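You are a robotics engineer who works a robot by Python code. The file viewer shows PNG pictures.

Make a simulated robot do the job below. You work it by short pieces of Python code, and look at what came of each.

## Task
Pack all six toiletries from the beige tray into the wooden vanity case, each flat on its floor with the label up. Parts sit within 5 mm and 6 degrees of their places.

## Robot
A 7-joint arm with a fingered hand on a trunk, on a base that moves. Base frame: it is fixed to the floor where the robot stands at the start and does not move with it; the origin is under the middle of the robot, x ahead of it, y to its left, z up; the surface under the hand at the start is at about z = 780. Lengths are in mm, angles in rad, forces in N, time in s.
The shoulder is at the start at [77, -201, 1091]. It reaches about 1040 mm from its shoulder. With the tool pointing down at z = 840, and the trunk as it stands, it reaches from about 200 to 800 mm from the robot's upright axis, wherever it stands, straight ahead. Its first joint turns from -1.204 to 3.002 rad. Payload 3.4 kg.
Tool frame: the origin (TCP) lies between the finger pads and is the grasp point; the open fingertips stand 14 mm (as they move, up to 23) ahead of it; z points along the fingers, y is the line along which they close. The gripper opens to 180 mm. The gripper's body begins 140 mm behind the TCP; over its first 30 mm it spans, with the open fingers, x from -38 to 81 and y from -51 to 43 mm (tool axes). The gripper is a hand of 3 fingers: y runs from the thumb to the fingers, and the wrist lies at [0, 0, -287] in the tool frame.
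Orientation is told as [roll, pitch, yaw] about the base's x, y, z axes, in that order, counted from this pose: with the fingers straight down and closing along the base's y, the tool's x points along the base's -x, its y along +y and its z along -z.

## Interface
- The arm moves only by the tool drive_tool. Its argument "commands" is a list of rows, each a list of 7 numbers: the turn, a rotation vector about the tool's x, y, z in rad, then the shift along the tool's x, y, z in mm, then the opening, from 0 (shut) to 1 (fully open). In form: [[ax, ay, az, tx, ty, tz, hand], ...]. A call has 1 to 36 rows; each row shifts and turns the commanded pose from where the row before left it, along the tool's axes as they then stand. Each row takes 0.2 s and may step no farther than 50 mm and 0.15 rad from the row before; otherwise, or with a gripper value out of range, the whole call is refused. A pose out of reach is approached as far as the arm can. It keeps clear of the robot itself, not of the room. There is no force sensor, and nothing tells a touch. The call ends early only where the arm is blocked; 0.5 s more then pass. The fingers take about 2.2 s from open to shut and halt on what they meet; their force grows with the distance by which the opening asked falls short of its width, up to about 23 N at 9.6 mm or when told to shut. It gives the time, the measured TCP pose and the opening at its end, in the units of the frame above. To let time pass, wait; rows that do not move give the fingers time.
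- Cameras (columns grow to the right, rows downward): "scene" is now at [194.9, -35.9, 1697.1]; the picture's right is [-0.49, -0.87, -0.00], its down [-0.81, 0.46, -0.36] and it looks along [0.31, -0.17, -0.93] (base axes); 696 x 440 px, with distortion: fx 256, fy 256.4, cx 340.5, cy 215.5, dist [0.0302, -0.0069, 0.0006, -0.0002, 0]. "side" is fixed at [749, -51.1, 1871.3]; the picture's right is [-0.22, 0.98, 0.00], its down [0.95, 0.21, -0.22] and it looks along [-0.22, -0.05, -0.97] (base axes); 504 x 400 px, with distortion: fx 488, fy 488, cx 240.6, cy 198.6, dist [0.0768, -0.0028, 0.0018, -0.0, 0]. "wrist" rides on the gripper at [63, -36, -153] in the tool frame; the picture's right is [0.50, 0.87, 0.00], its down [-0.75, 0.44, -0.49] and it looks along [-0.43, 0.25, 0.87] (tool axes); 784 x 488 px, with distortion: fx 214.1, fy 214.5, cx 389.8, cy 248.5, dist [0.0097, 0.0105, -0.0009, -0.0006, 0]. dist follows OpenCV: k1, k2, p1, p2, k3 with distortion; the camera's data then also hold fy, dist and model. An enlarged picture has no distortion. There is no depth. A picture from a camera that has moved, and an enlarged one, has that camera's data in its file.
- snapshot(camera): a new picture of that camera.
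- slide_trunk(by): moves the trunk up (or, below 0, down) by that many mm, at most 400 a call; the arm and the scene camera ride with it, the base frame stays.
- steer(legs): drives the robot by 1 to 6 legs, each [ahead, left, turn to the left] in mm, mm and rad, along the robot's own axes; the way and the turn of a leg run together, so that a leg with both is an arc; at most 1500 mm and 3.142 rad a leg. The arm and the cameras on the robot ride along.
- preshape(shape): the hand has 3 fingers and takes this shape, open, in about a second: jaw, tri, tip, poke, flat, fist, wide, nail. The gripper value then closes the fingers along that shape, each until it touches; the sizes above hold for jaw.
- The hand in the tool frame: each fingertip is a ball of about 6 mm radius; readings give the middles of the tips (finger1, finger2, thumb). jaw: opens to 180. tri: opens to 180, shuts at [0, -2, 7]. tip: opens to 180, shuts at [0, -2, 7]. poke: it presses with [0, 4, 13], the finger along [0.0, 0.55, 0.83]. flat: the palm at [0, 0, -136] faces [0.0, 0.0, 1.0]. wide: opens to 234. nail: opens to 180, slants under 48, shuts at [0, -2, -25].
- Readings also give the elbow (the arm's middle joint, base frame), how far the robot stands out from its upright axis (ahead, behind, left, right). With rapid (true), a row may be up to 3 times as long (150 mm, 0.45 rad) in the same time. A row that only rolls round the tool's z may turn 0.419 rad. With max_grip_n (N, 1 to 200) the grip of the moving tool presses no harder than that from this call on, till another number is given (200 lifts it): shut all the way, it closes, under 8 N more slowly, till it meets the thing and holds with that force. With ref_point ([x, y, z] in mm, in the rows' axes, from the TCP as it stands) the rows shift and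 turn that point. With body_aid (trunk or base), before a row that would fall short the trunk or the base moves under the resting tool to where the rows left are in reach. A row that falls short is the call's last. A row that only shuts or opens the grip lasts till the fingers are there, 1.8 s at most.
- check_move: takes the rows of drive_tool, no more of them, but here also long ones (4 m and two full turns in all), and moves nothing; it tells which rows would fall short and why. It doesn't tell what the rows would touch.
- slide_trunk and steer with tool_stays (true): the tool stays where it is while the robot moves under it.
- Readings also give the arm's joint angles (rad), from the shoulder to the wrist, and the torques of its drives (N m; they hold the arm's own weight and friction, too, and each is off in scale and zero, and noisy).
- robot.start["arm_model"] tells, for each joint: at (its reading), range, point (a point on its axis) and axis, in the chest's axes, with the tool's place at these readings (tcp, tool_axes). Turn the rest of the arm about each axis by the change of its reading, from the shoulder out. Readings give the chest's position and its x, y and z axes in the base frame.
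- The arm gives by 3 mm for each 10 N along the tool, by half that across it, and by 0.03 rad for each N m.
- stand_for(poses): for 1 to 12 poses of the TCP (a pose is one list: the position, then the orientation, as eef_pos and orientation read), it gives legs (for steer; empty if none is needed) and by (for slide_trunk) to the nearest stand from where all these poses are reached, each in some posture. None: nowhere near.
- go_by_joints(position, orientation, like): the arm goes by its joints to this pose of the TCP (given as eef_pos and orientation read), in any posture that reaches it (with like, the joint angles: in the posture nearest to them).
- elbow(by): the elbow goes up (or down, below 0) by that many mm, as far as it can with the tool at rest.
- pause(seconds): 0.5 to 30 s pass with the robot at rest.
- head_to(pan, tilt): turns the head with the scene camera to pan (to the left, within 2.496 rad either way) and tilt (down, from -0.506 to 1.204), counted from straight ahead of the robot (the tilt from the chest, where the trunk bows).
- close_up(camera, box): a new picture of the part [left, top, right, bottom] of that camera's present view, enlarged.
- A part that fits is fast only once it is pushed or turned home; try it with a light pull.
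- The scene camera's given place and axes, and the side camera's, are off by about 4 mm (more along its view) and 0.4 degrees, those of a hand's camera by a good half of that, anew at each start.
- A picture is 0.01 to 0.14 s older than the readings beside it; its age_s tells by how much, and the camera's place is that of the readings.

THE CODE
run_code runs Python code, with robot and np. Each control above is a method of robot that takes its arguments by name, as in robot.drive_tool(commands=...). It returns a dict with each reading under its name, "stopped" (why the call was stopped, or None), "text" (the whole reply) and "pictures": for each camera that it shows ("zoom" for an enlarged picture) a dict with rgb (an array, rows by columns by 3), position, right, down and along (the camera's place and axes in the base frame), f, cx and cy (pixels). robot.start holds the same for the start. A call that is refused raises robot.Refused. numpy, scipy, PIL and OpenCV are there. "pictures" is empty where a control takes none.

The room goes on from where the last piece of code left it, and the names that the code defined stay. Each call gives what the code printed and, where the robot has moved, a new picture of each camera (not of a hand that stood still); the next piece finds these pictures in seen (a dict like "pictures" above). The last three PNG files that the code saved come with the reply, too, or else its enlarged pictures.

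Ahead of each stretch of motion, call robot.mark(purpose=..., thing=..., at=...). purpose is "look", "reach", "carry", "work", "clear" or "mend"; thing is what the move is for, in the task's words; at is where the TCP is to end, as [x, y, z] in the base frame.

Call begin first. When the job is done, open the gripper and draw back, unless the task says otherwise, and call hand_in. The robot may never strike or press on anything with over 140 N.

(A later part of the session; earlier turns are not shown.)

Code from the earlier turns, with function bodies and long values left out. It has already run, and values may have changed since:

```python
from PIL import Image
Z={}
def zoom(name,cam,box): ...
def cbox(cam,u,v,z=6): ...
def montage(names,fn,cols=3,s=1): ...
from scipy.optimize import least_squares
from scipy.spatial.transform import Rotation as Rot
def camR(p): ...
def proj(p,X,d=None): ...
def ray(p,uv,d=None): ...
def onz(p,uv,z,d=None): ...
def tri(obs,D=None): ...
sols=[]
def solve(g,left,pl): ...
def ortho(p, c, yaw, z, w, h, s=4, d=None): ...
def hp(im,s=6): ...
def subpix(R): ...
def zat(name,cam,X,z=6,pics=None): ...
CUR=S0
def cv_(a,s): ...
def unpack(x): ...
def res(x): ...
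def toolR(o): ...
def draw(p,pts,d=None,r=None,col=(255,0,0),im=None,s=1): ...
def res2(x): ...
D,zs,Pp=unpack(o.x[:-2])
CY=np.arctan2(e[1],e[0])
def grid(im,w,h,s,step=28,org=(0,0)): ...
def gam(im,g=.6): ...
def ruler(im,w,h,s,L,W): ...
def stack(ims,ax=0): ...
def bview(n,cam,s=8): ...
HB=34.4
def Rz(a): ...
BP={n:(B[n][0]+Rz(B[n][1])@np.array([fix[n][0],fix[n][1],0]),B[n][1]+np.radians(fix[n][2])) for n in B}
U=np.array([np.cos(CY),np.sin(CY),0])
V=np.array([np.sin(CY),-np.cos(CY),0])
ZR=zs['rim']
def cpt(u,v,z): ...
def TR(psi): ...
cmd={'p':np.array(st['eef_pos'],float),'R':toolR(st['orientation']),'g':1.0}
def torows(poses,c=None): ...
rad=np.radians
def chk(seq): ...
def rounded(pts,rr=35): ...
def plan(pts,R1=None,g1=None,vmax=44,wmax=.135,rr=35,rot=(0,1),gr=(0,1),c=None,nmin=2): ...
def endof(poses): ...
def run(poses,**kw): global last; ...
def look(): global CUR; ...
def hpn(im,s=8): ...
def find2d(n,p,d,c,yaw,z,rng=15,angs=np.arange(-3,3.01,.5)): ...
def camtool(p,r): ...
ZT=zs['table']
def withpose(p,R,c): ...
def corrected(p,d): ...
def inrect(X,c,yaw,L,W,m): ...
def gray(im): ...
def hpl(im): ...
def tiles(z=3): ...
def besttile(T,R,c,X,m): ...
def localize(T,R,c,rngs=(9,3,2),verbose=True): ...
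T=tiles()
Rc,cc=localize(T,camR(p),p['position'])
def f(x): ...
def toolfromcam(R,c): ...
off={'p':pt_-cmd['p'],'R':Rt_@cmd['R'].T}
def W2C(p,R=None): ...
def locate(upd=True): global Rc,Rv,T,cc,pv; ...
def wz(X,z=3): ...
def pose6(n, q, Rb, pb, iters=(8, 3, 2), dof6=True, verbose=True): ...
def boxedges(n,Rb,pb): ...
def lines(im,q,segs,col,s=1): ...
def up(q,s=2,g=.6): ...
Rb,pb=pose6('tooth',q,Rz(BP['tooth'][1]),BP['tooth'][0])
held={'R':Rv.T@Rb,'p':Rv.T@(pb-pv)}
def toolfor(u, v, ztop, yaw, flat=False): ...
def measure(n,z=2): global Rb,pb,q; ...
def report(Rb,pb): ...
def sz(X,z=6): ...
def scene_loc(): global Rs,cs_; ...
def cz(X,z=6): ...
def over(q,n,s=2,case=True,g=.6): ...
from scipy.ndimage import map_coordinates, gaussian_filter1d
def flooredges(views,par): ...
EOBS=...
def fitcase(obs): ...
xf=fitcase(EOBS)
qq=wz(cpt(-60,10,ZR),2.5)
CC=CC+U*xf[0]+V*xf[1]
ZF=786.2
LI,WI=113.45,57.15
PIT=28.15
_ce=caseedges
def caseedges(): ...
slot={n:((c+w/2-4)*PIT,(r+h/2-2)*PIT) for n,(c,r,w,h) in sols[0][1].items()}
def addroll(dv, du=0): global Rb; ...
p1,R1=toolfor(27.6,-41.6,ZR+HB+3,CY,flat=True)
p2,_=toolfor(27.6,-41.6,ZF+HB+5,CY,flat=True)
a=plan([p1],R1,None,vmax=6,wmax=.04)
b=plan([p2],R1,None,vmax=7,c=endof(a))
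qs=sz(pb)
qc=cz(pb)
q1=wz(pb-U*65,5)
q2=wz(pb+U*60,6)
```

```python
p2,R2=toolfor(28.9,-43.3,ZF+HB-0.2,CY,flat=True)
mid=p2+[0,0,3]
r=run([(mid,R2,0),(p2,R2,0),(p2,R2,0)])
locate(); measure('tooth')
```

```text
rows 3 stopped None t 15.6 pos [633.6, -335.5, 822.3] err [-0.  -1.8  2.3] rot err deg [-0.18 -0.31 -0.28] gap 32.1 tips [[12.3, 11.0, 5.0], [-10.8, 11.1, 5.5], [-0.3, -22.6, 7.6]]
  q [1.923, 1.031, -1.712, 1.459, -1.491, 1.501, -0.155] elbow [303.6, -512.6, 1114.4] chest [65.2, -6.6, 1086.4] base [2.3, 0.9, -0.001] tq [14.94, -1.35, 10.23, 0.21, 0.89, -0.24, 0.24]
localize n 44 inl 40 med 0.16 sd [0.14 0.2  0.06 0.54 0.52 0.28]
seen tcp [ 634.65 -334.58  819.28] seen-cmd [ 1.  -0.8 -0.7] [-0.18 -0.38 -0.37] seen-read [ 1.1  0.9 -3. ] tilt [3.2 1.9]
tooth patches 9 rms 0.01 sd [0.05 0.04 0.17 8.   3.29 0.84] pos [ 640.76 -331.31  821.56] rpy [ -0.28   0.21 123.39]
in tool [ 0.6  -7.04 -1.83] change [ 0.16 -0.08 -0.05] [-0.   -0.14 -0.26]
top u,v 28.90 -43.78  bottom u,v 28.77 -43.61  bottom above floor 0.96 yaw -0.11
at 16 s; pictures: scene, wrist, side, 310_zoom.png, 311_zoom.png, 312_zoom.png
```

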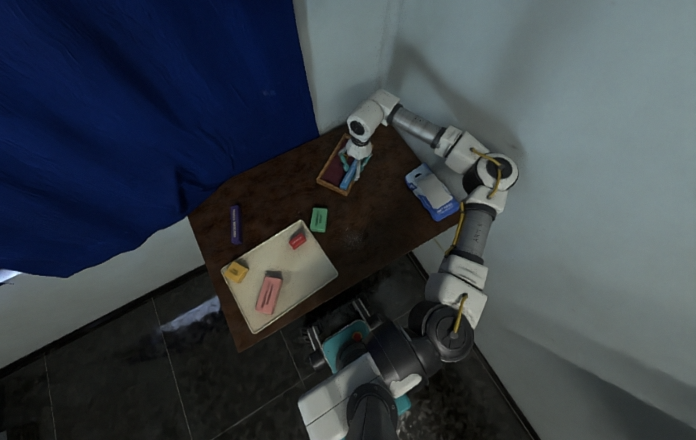

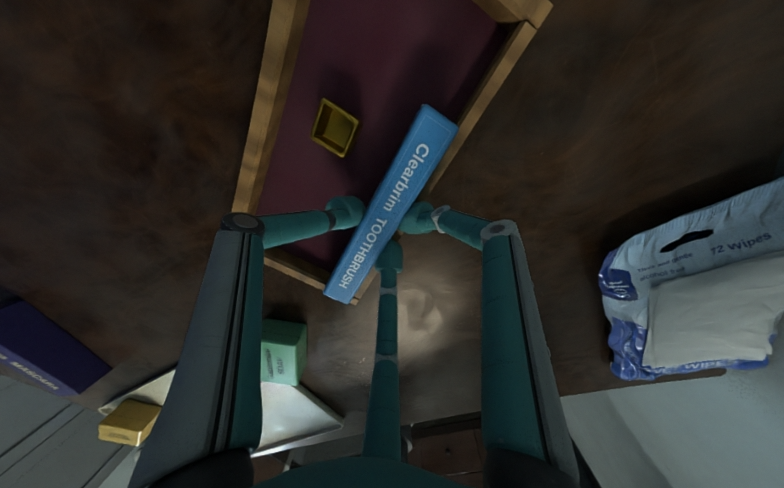

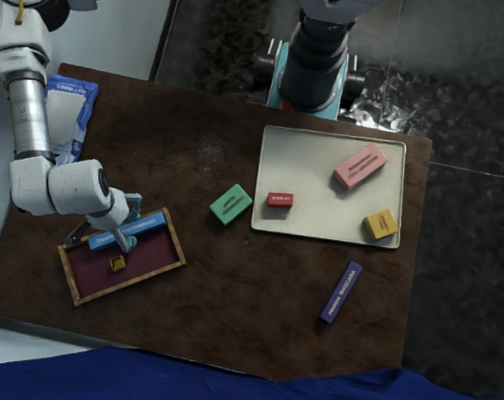

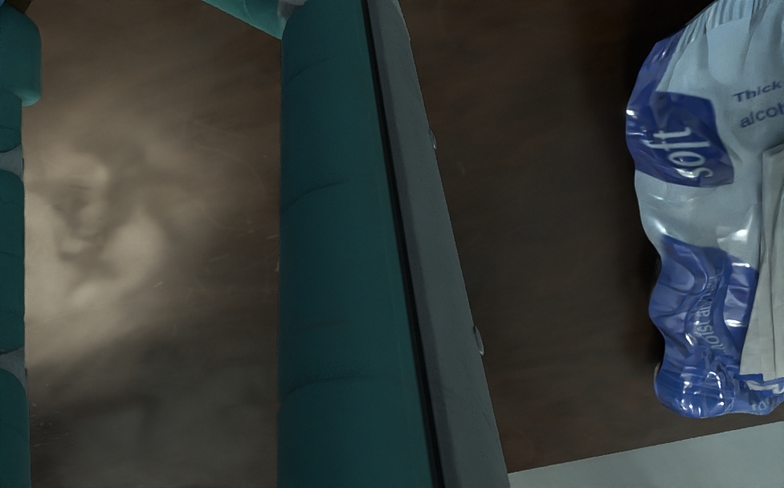

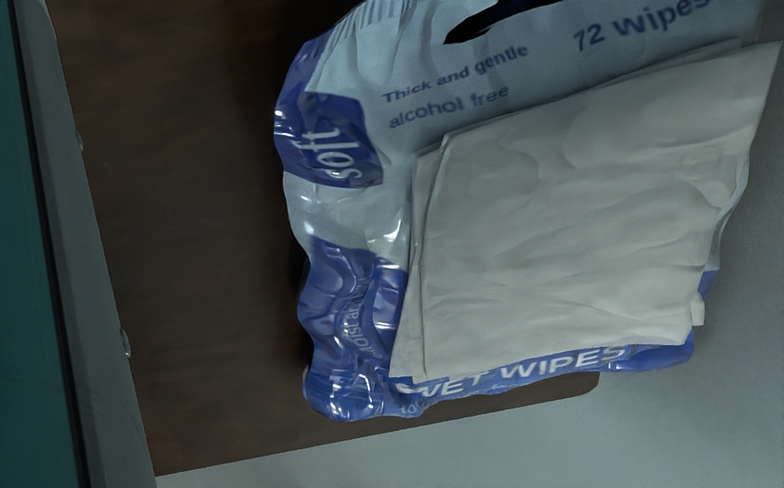

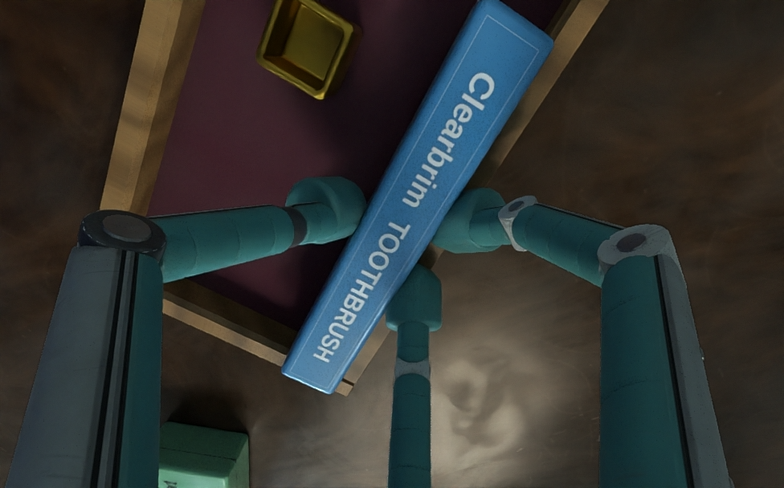

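```python
def recheck(n,angs=np.arange(-4,4.01,.5),rng=15):
    c=BP[n][0]; X,a,mx=find2d(n,sz(c),None,c,BP[n][1],c[2],angs=angs,rng=rng)
    print('recheck',n,round(mx,2),(X-c).round(1),round(np.degrees(a-BP[n][1]),2)); return X,a,mx
def blank(): Image.fromarray(np.zeros((4,4,3),np.uint8)).save('a.png')
X,a,mx=recheck('masc'); assert mx>.8 and np.linalg.norm(X-BP['masc'][0])<2
robot.mark(purpose='clear',thing='toothbrush box',at=[float(a) for a in cmd['p']+[0,0,45]])
p0,R0=cmd['p'].copy(),cmd['R'].copy()
r=run([(p0,R0,.2),(p0,R0,.26),(p0,R0,.31)])
psi=BP['masc'][1]+np.pi; R1=TR(psi)
tgt=BP['masc'][0]+R1[:,1]*6.4; tgt[2]+=40
off['p']=np.array([2.8,2.5,-2.]); off['R']=Rot.from_rotvec(rad([-.35,-.15,0])).as_matrix()
pC,RC=W2C(tgt,R1)
robot.mark(purpose='reach',thing='mascara box',at=[float(a) for a in pC-[0,0,40]])
r=run(plan([np.r_[p0[:2],885],np.r_[pC[:2],885],pC],RC,.42,vmax=44,rr=40,rot=(.1,.9),gr=(.1,.6)))
locate()
q=wz(BP['masc'][0],2); X,a,mx=find2d('masc',q,None,*BP['masc'],BP['masc'][0][2]); print(X-BP['masc'][0],np.degrees(a-BP['masc'][1]),mx,'in tool',Rv.T@(X-pv))
PL={}
def incase(n,guess=None,flip=None):
    u,v=guess or slot[n]; c=cpt(u,v,ZF+HB); qs=sz(c); best=None
    for k in ([0,2] if n!='pow' else [0,1,2,3]):
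        o=find2d(n,qs,None,c,CY+k*np.pi/2,ZF+HB,rng=8,angs=np.arange(-4,4.01,.5))
        if best is None or o[2]>best[2]: best=o
    X,a,mx=best; PL[n]=(X,a)
    print('in case',n,'match %.2f u,v %.2f %.2f  off nominal %.2f %.2f yaw %.2f'%(mx,(X-CC)@U,(X-CC)@V,(X-CC)@U-slot[n][0],(X-CC)@V-slot[n][1],(np.degrees(a-CY)+45)%90-45))
def caseview(fn='a.png'):
    qs=corrected(robot.close_up(camera='side',box=[50,198,195,313])['pictures']['zoom'],D['side'])
    im=lines(up(qs,2.5),qs,caseedges()[:4],(0,255,0),2.5); Image.fromarray(im).save(fn)
incase('tooth'); caseview()
```

```text
recheck masc 0.99 [-0.  0.  0.] -0.0
rows 3 stopped None t 17.7 pos [633.1, -332.8, 825.4] err [-0.5  0.9  5.4] rot err deg [-0.02 -0.14  0.06] gap 60.1 tips [[34.8, 17.7, 7.5], [-36.4, 18.8, 7.4], [0.1, -34.2, 6.9]]
  q [1.923, 1.026, -1.71, 1.449, -1.485, 1.508, -0.169] elbow [304.0, -514.7, 1114.2] chest [63.3, -5.1, 1087.2] base [2.3, 0.9, -0.001] tq [12.5, -1.32, 7.21, -0.64, 0.0, 0.26, 0.13]
rows 16 stopped None t 21.5 pos [661.1, 140.7, 850.5] err [ 0.8  0.  -0.1] rot err deg [-0.07  0.12 -0.23] gap 75.3 tips [[38.2, 22.3, 7.2], [-38.3, 21.7, 6.4], [0.3, -44.4, 7.5]]
  q [1.902, -0.033, -1.66, 0.862, -1.408, 1.581, -0.337] elbow [458.6, -156.7, 1132.3] chest [66.8, -1.0, 1088.4] base [2.3, 0.8, -0.001] tq [21.59, 1.66, 7.79, -0.8, 0.84, -0.04, 0.22]
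localize n 49 inl 47 med 0.13 sd [0.24 0.17 0.11 0.92 0.59 0.38]
seen tcp [663.06 144.89 847.8 ] seen-cmd [ 2.7  4.2 -2.8] [-0.12  0.03 -0.23] seen-read [ 2.   4.2 -2.7] tilt [-0.18  0.23]
[0.09855465 0.02881518 0.        ] -0.121463807282831 0.9622516632080078 in tool [ 0.86158962 -4.73783819 39.21460989]
in case tooth match 0.96 u,v 28.93 -42.64  off nominal 0.78 -0.41 yaw 0.29
at 22 s; pictures: scene, wrist, side, a.png
```

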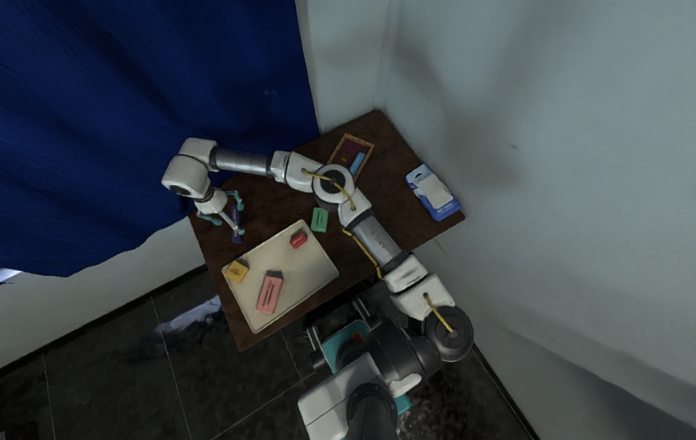

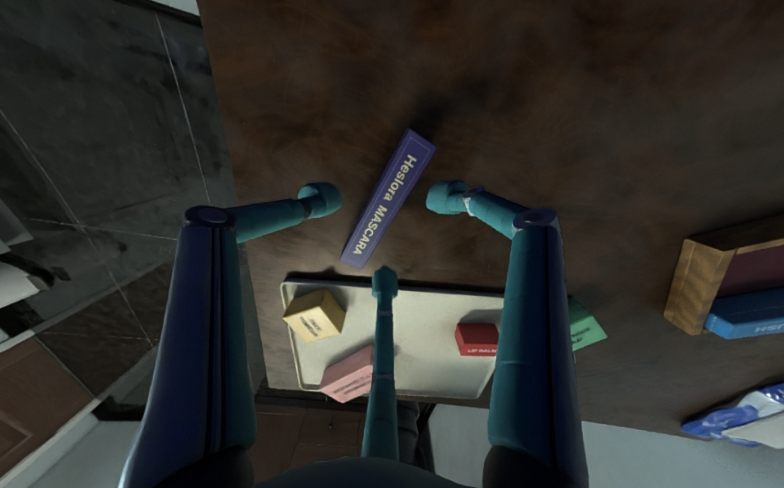

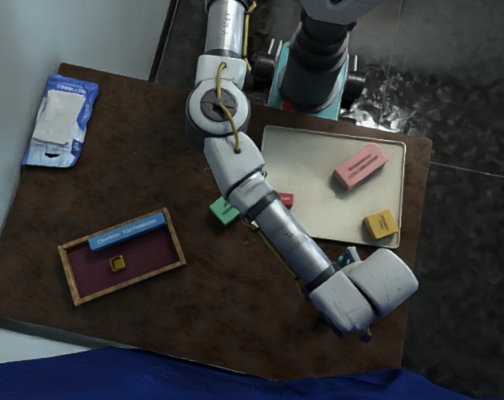

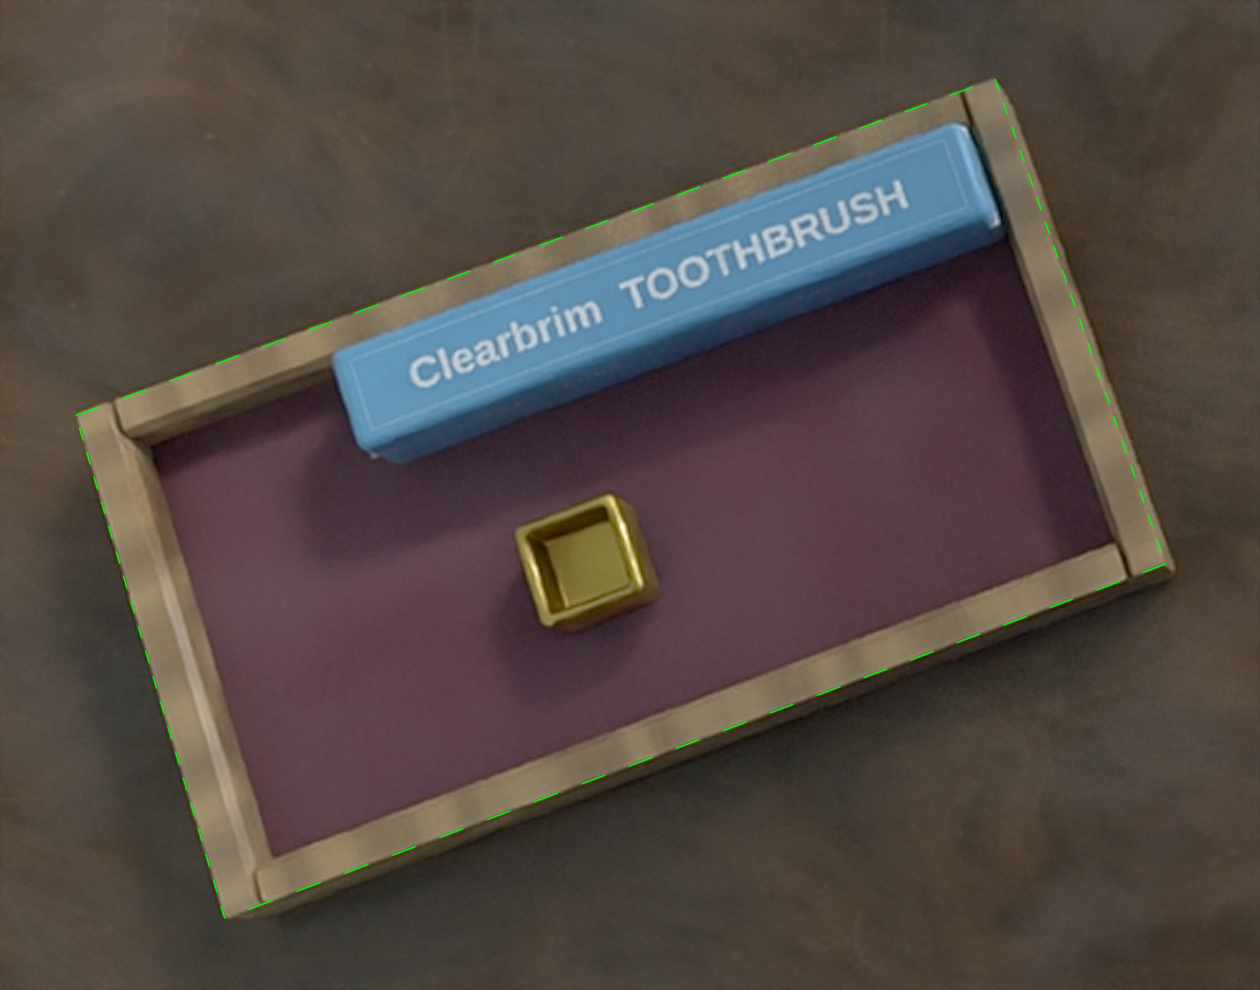

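```python
def goto_grip(n,psi,boxin,g=None,vmax=14):
    R1=TR(psi); pC,RC=W2C(BP[n][0]-R1@np.array(boxin,float),R1)
    return run(plan([pC+[0,0,14],pC],RC,g,vmax=vmax,rr=10,rot=(0,.6)))
def check_grip(n,z=2):
    locate(); q=wz(BP[n][0],z); X,a,mx=find2d(n,q,None,*BP[n],BP[n][0][2],rng=10)
    ya=(np.degrees(a-np.arctan2(-Rv[1,0],-Rv[0,0]))+45)%90-45
    print('moved',(X-BP[n][0]).round(2),'match',round(mx,2),'in tool',(Rv.T@(X-pv)).round(2),'yaw in tool',round(ya,2)); return X,a,q
BP['masc']=(X,a)
goto_grip('masc',a+np.pi,(0,-6.0,1.2))
X,a,q=check_grip('masc'); blank()
```

```text
rows 6 stopped None t 23.1 pos [661.6, 140.0, 813.0] err [1.  0.7 0.4] rot err deg [ 0.06 -0.16  0.12] gap 75.3 tips [[38.2, 22.3, 7.2], [-38.3, 21.7, 6.4], [0.3, -44.4, 7.5]]
  q [1.855, -0.026, -1.684, 0.883, -1.44, 1.531, -0.333] elbow [462.2, -160.8, 1114.1] chest [66.8, -1.1, 1088.4] base [2.3, 0.9, -0.001] tq [21.65, 0.99, 8.41, -0.64, 0.88, -0.1, 0.13]
localize n 37 inl 34 med 0.12 sd [0.22 0.18 0.1  0.97 0.71 0.44]
seen tcp [663.36 143.9  809.47] seen-cmd [ 2.8  4.6 -3.1] [-0.06 -0.18  0.14] seen-read [ 1.8  3.9 -3.5] tilt [0.2  0.06]
moved [-0.08  0.03  0.  ] match 0.97 in tool [ 0.04 -5.68  0.89] yaw in tool -0.37
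at 23 s; pictures: scene, wrist, side
```

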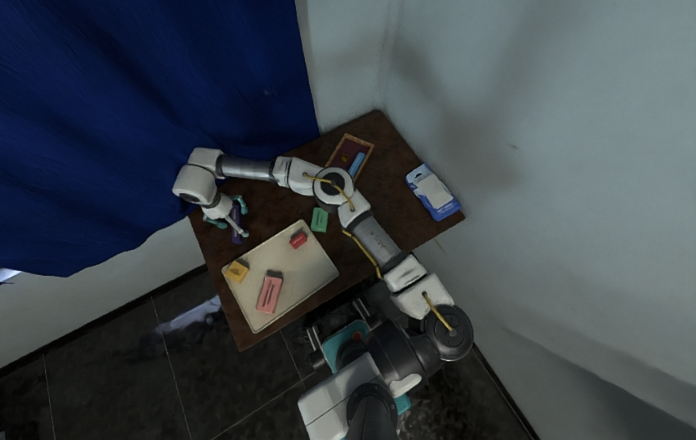

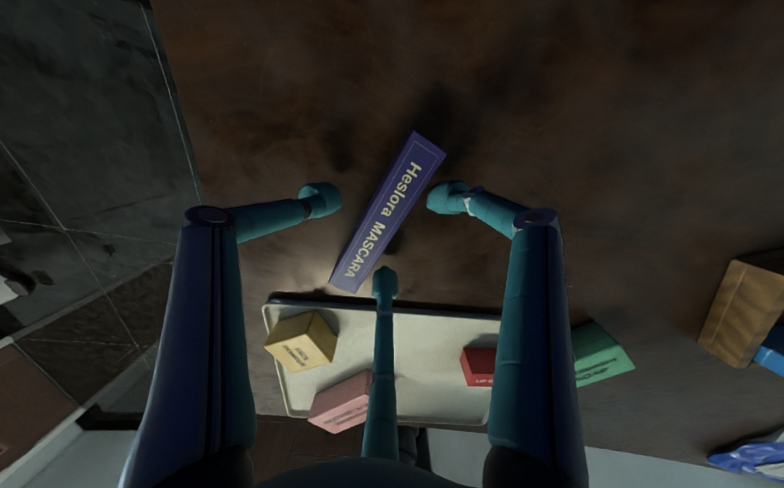

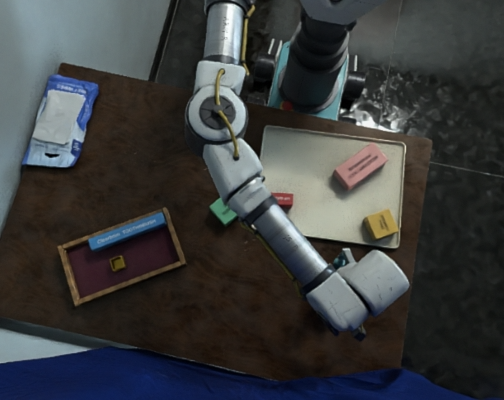

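```python
def close(n,N=6,z=2):
    global held
    p0,R0=cmd['p'].copy(),cmd['R'].copy()
    run([(p0,R0,0.0),(p0,R0,0.0)],max_grip_n=N)
    locate(False); held={'R':Rv.T@Rz(BP[n][1]),'p':Rv.T@(BP[n][0]-pv)}; measure(n,z)
close('masc')
Image.fromarray(over(q,'masc',2,False,.5)).save('a.png')
```

```text
rows 2 stopped None t 25.4 pos [661.6, 140.0, 812.7] err [1.  0.7 0.1] rot err deg [ 0.17 -0.2   0.12] gap 34.9 tips [[16.4, 12.6, 6.2], [-16.7, 10.5, 6.7], [-0.1, -24.9, 7.2]]
  q [1.855, -0.026, -1.684, 0.883, -1.44, 1.529, -0.333] elbow [462.2, -160.8, 1114.1] chest [66.8, -1.1, 1088.4] base [2.3, 0.9, -0.001] tq [22.11, 0.63, 7.89, -0.47, 0.93, 0.01, 0.14]
localize n 32 inl 32 med 0.12 sd [0.25 0.21 0.12 1.11 0.85 0.53]
seen tcp [663.38 143.81 809.16] seen-cmd [ 2.8  4.5 -3.4] [-0.05 -0.17  0.14] seen-read [ 1.8  3.8 -3.5] tilt [0.2  0.07]
masc patches 8 rms 0.03 sd [0.1  0.04 0.3  8.   4.59 1.33] pos [664.74 150.35 809.14] rpy [  0.    -0.13 -19.73]
in tool [-0.87 -6.63  0.03] change [-0.94 -0.87 -0.54] [-0.    0.13  0.16]
top u,v 417.33 242.05  bottom u,v 417.27 242.09  bottom above floor -11.46 yaw 36.77
at 25 s; pictures: scene, wrist, side, a.png
```

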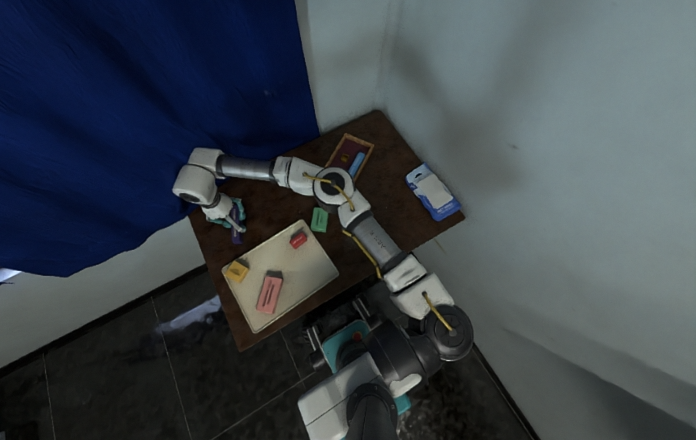

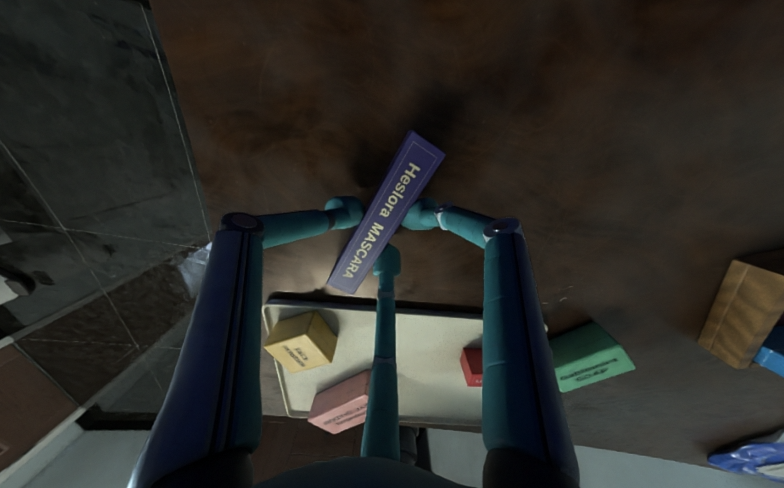

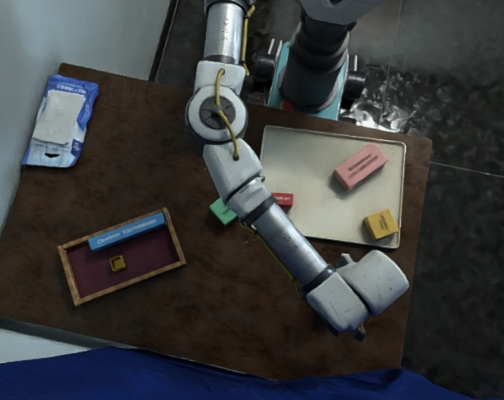

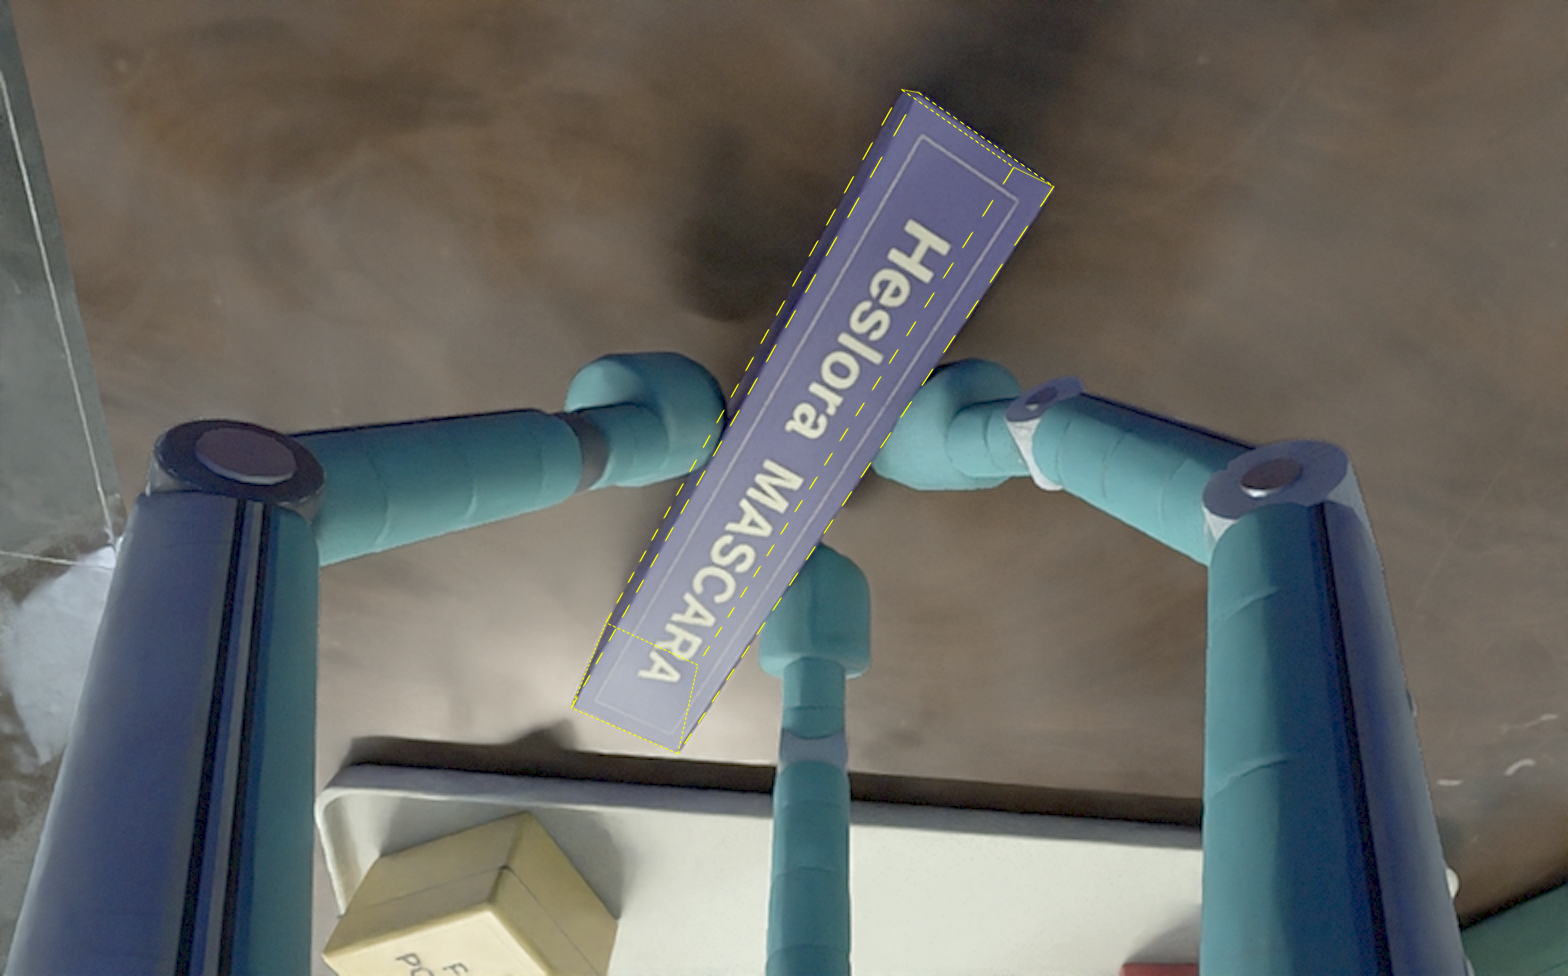

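```python
OFFCASE={'p':np.array([1.7,-0.2,-2.6]),'R':Rot.from_rotvec(rad([-.2,.1,0])).as_matrix()}
def carry(n,thing,u,v,yaw,zbot,zcarry,offp=None,vmax=38):
    off.update({k:v_.copy() for k,v_ in OFFCASE.items()})
    if offp is not None: off['p']=np.array(offp,float)
    pC,RC=toolfor(u,v,zbot+HB,yaw)
    robot.mark(purpose='carry',thing=thing,at=[float(a) for a in pC-[0,0,zbot-ZF]])
    zc=pC[2]+zcarry-zbot
    run(plan([np.r_[cmd['p'][:2],zc],np.r_[pC[:2],zc],pC],RC,None,vmax=vmax,rr=30,rot=(.12,.85)))
    locate(); measure(n)
def views(n):
    scene_loc(); qs=sz(pb); qc=cz(pb)
    Image.fromarray(over(qs,n,3,False)).save('a.png'); Image.fromarray(over(qc,n,3,False)[200:1100,500:1600]).save('b.png')
    qw=wz(pb,2.2); Image.fromarray(over(qw,n,2,True,.5)).save('c.png')
carry('masc','mascara box',42.2,42.3,CY-np.pi,ZR+11,838,offp=[1.9,.2,-2.6])
views('masc')
```

```text
rows 16 stopped None t 29.1 pos [699.8, -277.4, 855.3] err [ 1.5 -0.1  2.9] rot err deg [-0.33 -0.12 -0.04] gap 32.2 tips [[14.3, 9.9, 6.5], [-14.4, 10.4, 6.0], [0.1, -25.4, 7.3]]
  q [1.939, 0.749, -1.709, 1.154, -1.459, 1.595, -0.194] elbow [379.3, -437.5, 1132.5] chest [65.4, -5.7, 1089.8] base [2.3, 0.9, -0.001] tq [19.99, -0.84, 9.21, -0.21, 0.75, -0.1, 0.24]
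localize n 91 inl 88 med 0.13 sd [0.1  0.11 0.04 0.32 0.25 0.13]
seen tcp [ 700.89 -276.34  850.76] seen-cmd [ 2.6  1.  -1.6] [-0.5  -0.12 -0.1 ] seen-read [ 1.1  1.1 -4.5] tilt [ 0.22 -0.3 ]
masc patches 8 rms 0.02 sd [0.1  0.06 0.34 8.   5.26 1.31] pos [ 707.06 -271.4   850.15] rpy [ -0.12  -1.04 -55.9 ]
in tool [-0.66 -7.87  0.61] change [ 0.21 -1.24  0.57] [-0.    0.71 -0.7 ]
top u,v 42.27 44.57  bottom u,v 41.64 44.50  bottom above floor 29.56 yaw 0.61
localize n 249 inl 244 med 0.16 sd [0.33 0.25 0.21 0.32 0.3  0.07]
at 29 s; pictures: scene, wrist, side, a.png, b.png, c.png
```

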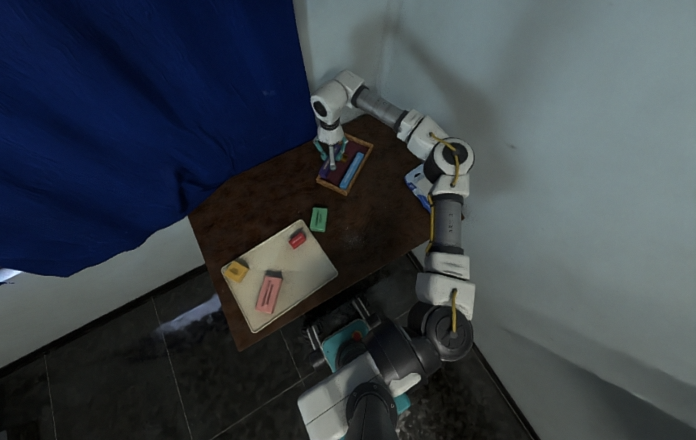

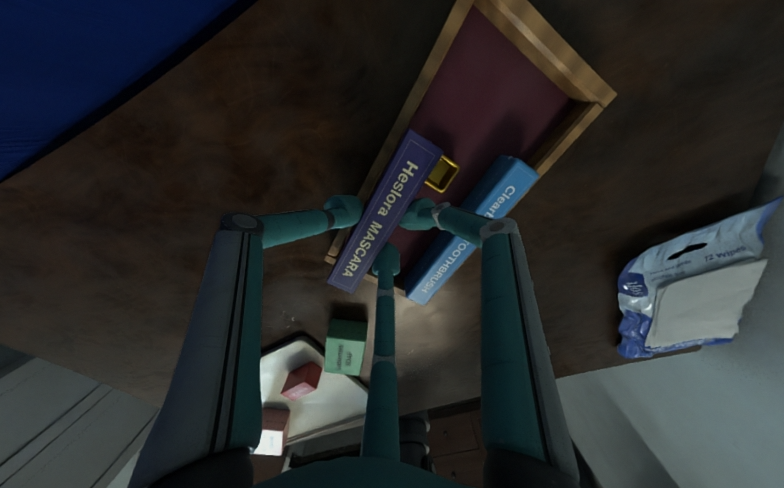

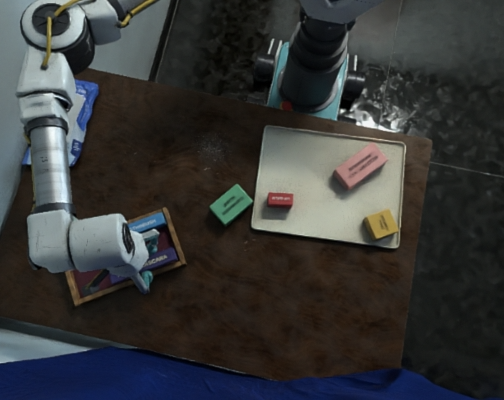

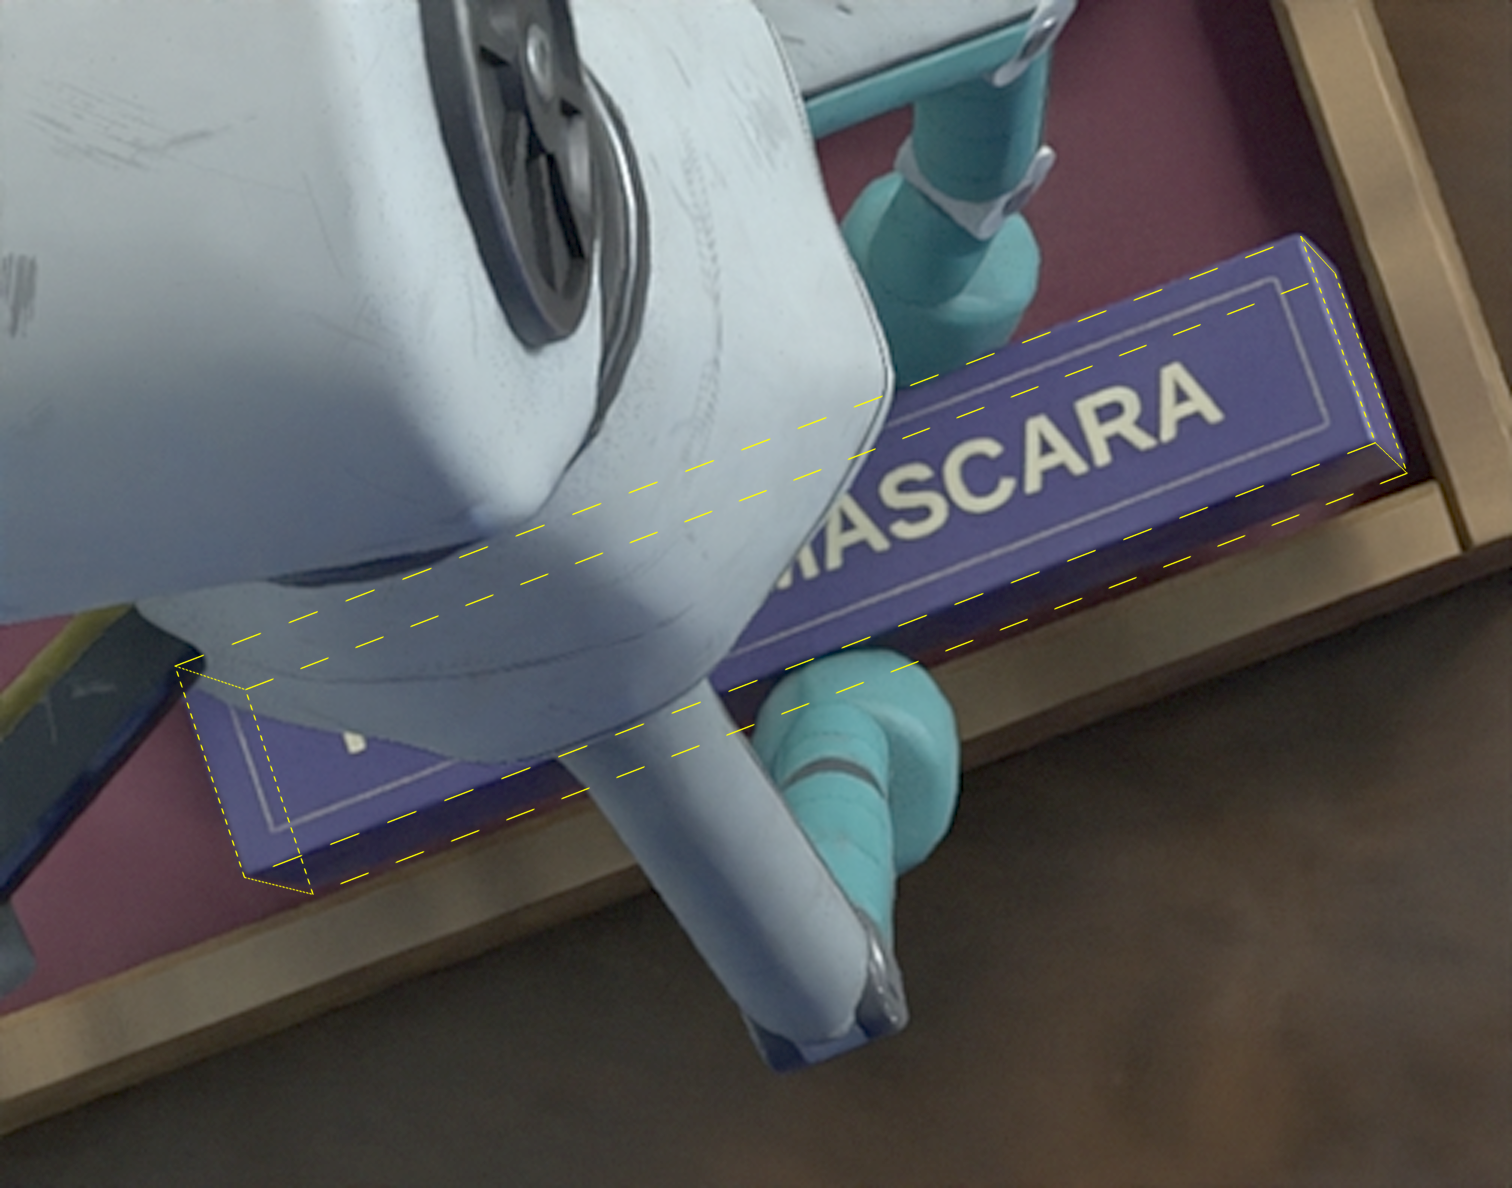

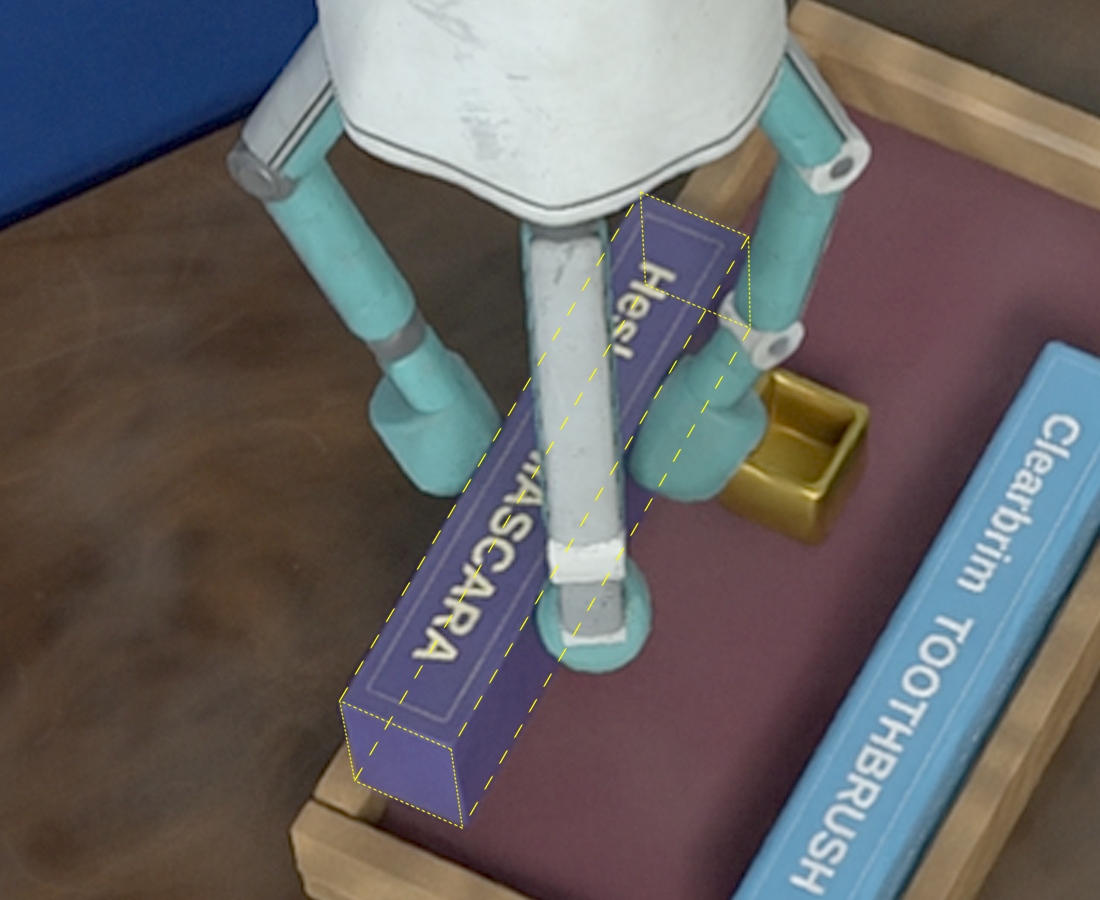

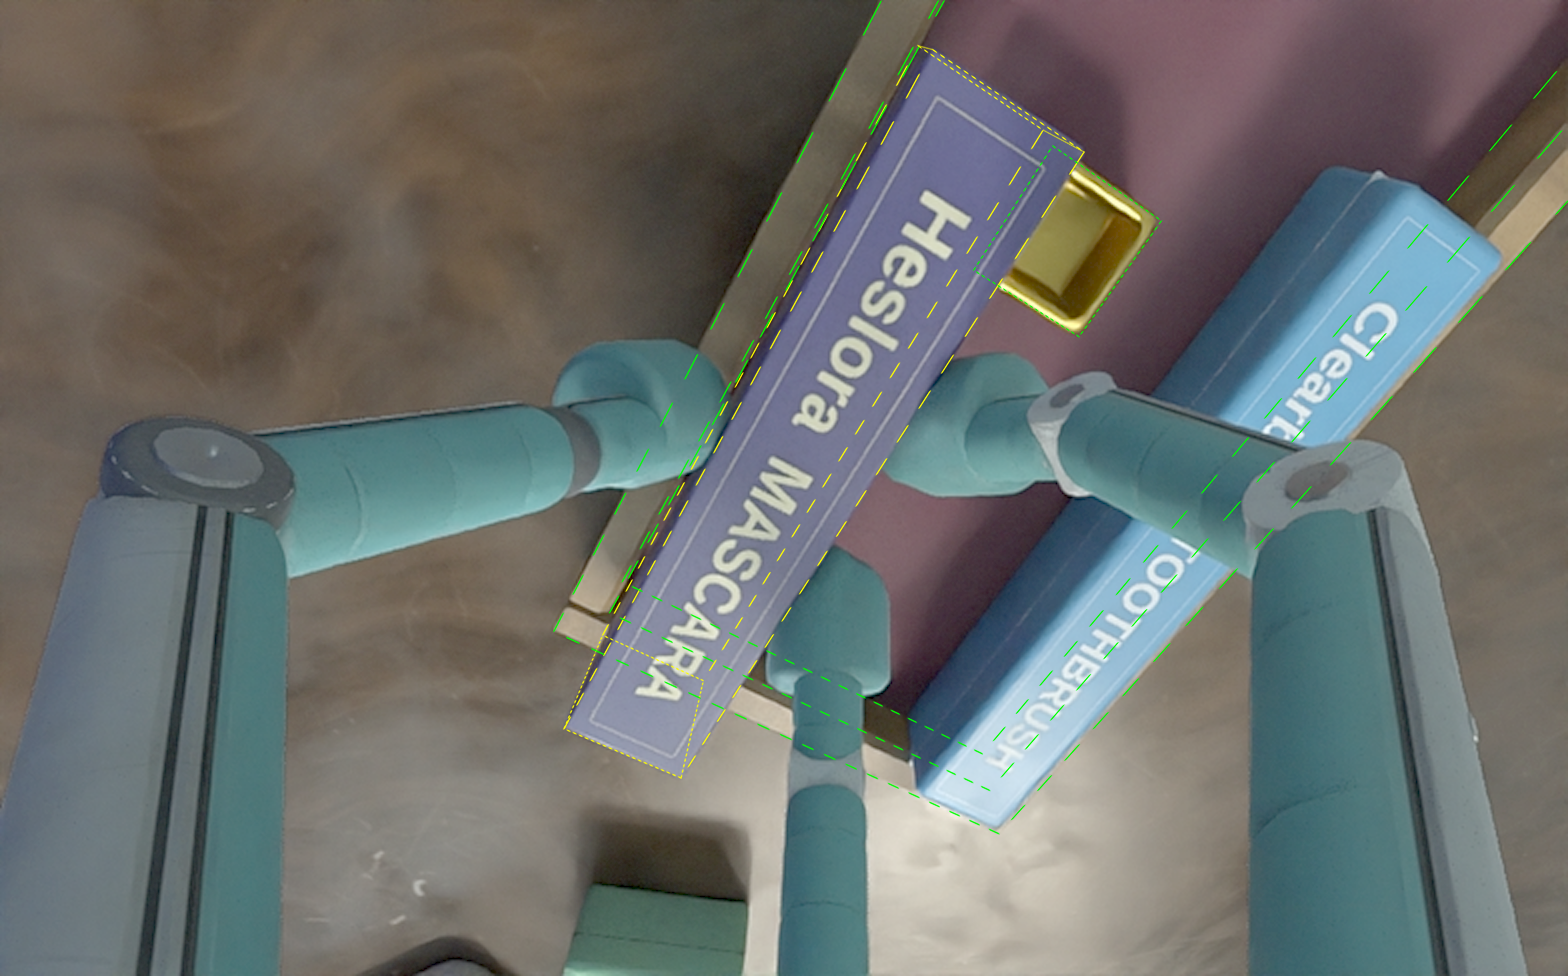

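```python
addroll(-.4)
def lower(n,u,v,yaw,z1,z2,vm=8,flat=True):
    p1,R1=toolfor(u,v,z1+HB,yaw,flat=flat); p2,_=toolfor(u,v,z2+HB,yaw,flat=flat)
    a=plan([p1],R1,None,vmax=5,wmax=.03); b=plan([p2],R1,None,vmax=vm,c=endof(a))
    run(a+b); locate(); measure(n)
lower('masc',42.0,42.3,CY-np.pi,ZR+7,ZF+5)
views('masc')
```

```text
top u,v 42.27 44.57  bottom u,v 41.64 44.10  bottom above floor 29.56 yaw 0.62
rows 6 stopped None t 30.8 pos [696.2, -280.3, 829.6] err [-0.3 -1.5  1.9] rot err deg [-0.07 -0.11 -0.06] gap 33.1 tips [[14.9, 8.6, 6.8], [-14.4, 10.4, 6.0], [0.1, -25.4, 7.3]]
  q [1.895, 0.773, -1.703, 1.164, -1.456, 1.55, -0.195] elbow [374.0, -446.9, 1120.8] chest [65.4, -5.7, 1089.8] base [2.3, 0.9, -0.001] tq [19.45, -0.58, 9.32, 0.25, 0.86, -0.13, 0.23]
localize n 65 inl 63 med 0.12 sd [0.12 0.13 0.06 0.47 0.32 0.17]
seen tcp [ 699.54 -279.45  825.63] seen-cmd [ 3.  -0.7 -2.1] [-0.18 -0.11 -0.1 ] seen-read [ 3.3  0.9 -4. ] tilt [0.29 1.31]
masc patches 8 rms 0.02 sd [0.09 0.07 0.31 8.   4.68 1.19] pos [ 706.33 -274.41  825.45] rpy [  0.17   0.44 -55.98]
in tool [-0.48 -8.44  0.34] change [ 0.19 -0.56 -0.27] [-0.01 -0.18 -0.53]
top u,v 40.16 42.30  bottom u,v 40.43 42.40  bottom above floor 4.85 yaw 0.52
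localize n 251 inl 240 med 0.18 sd [0.32 0.27 0.21 0.31 0.3  0.07]
at 31 s; pictures: scene, wrist, side, a.png, b.png, c.png
```

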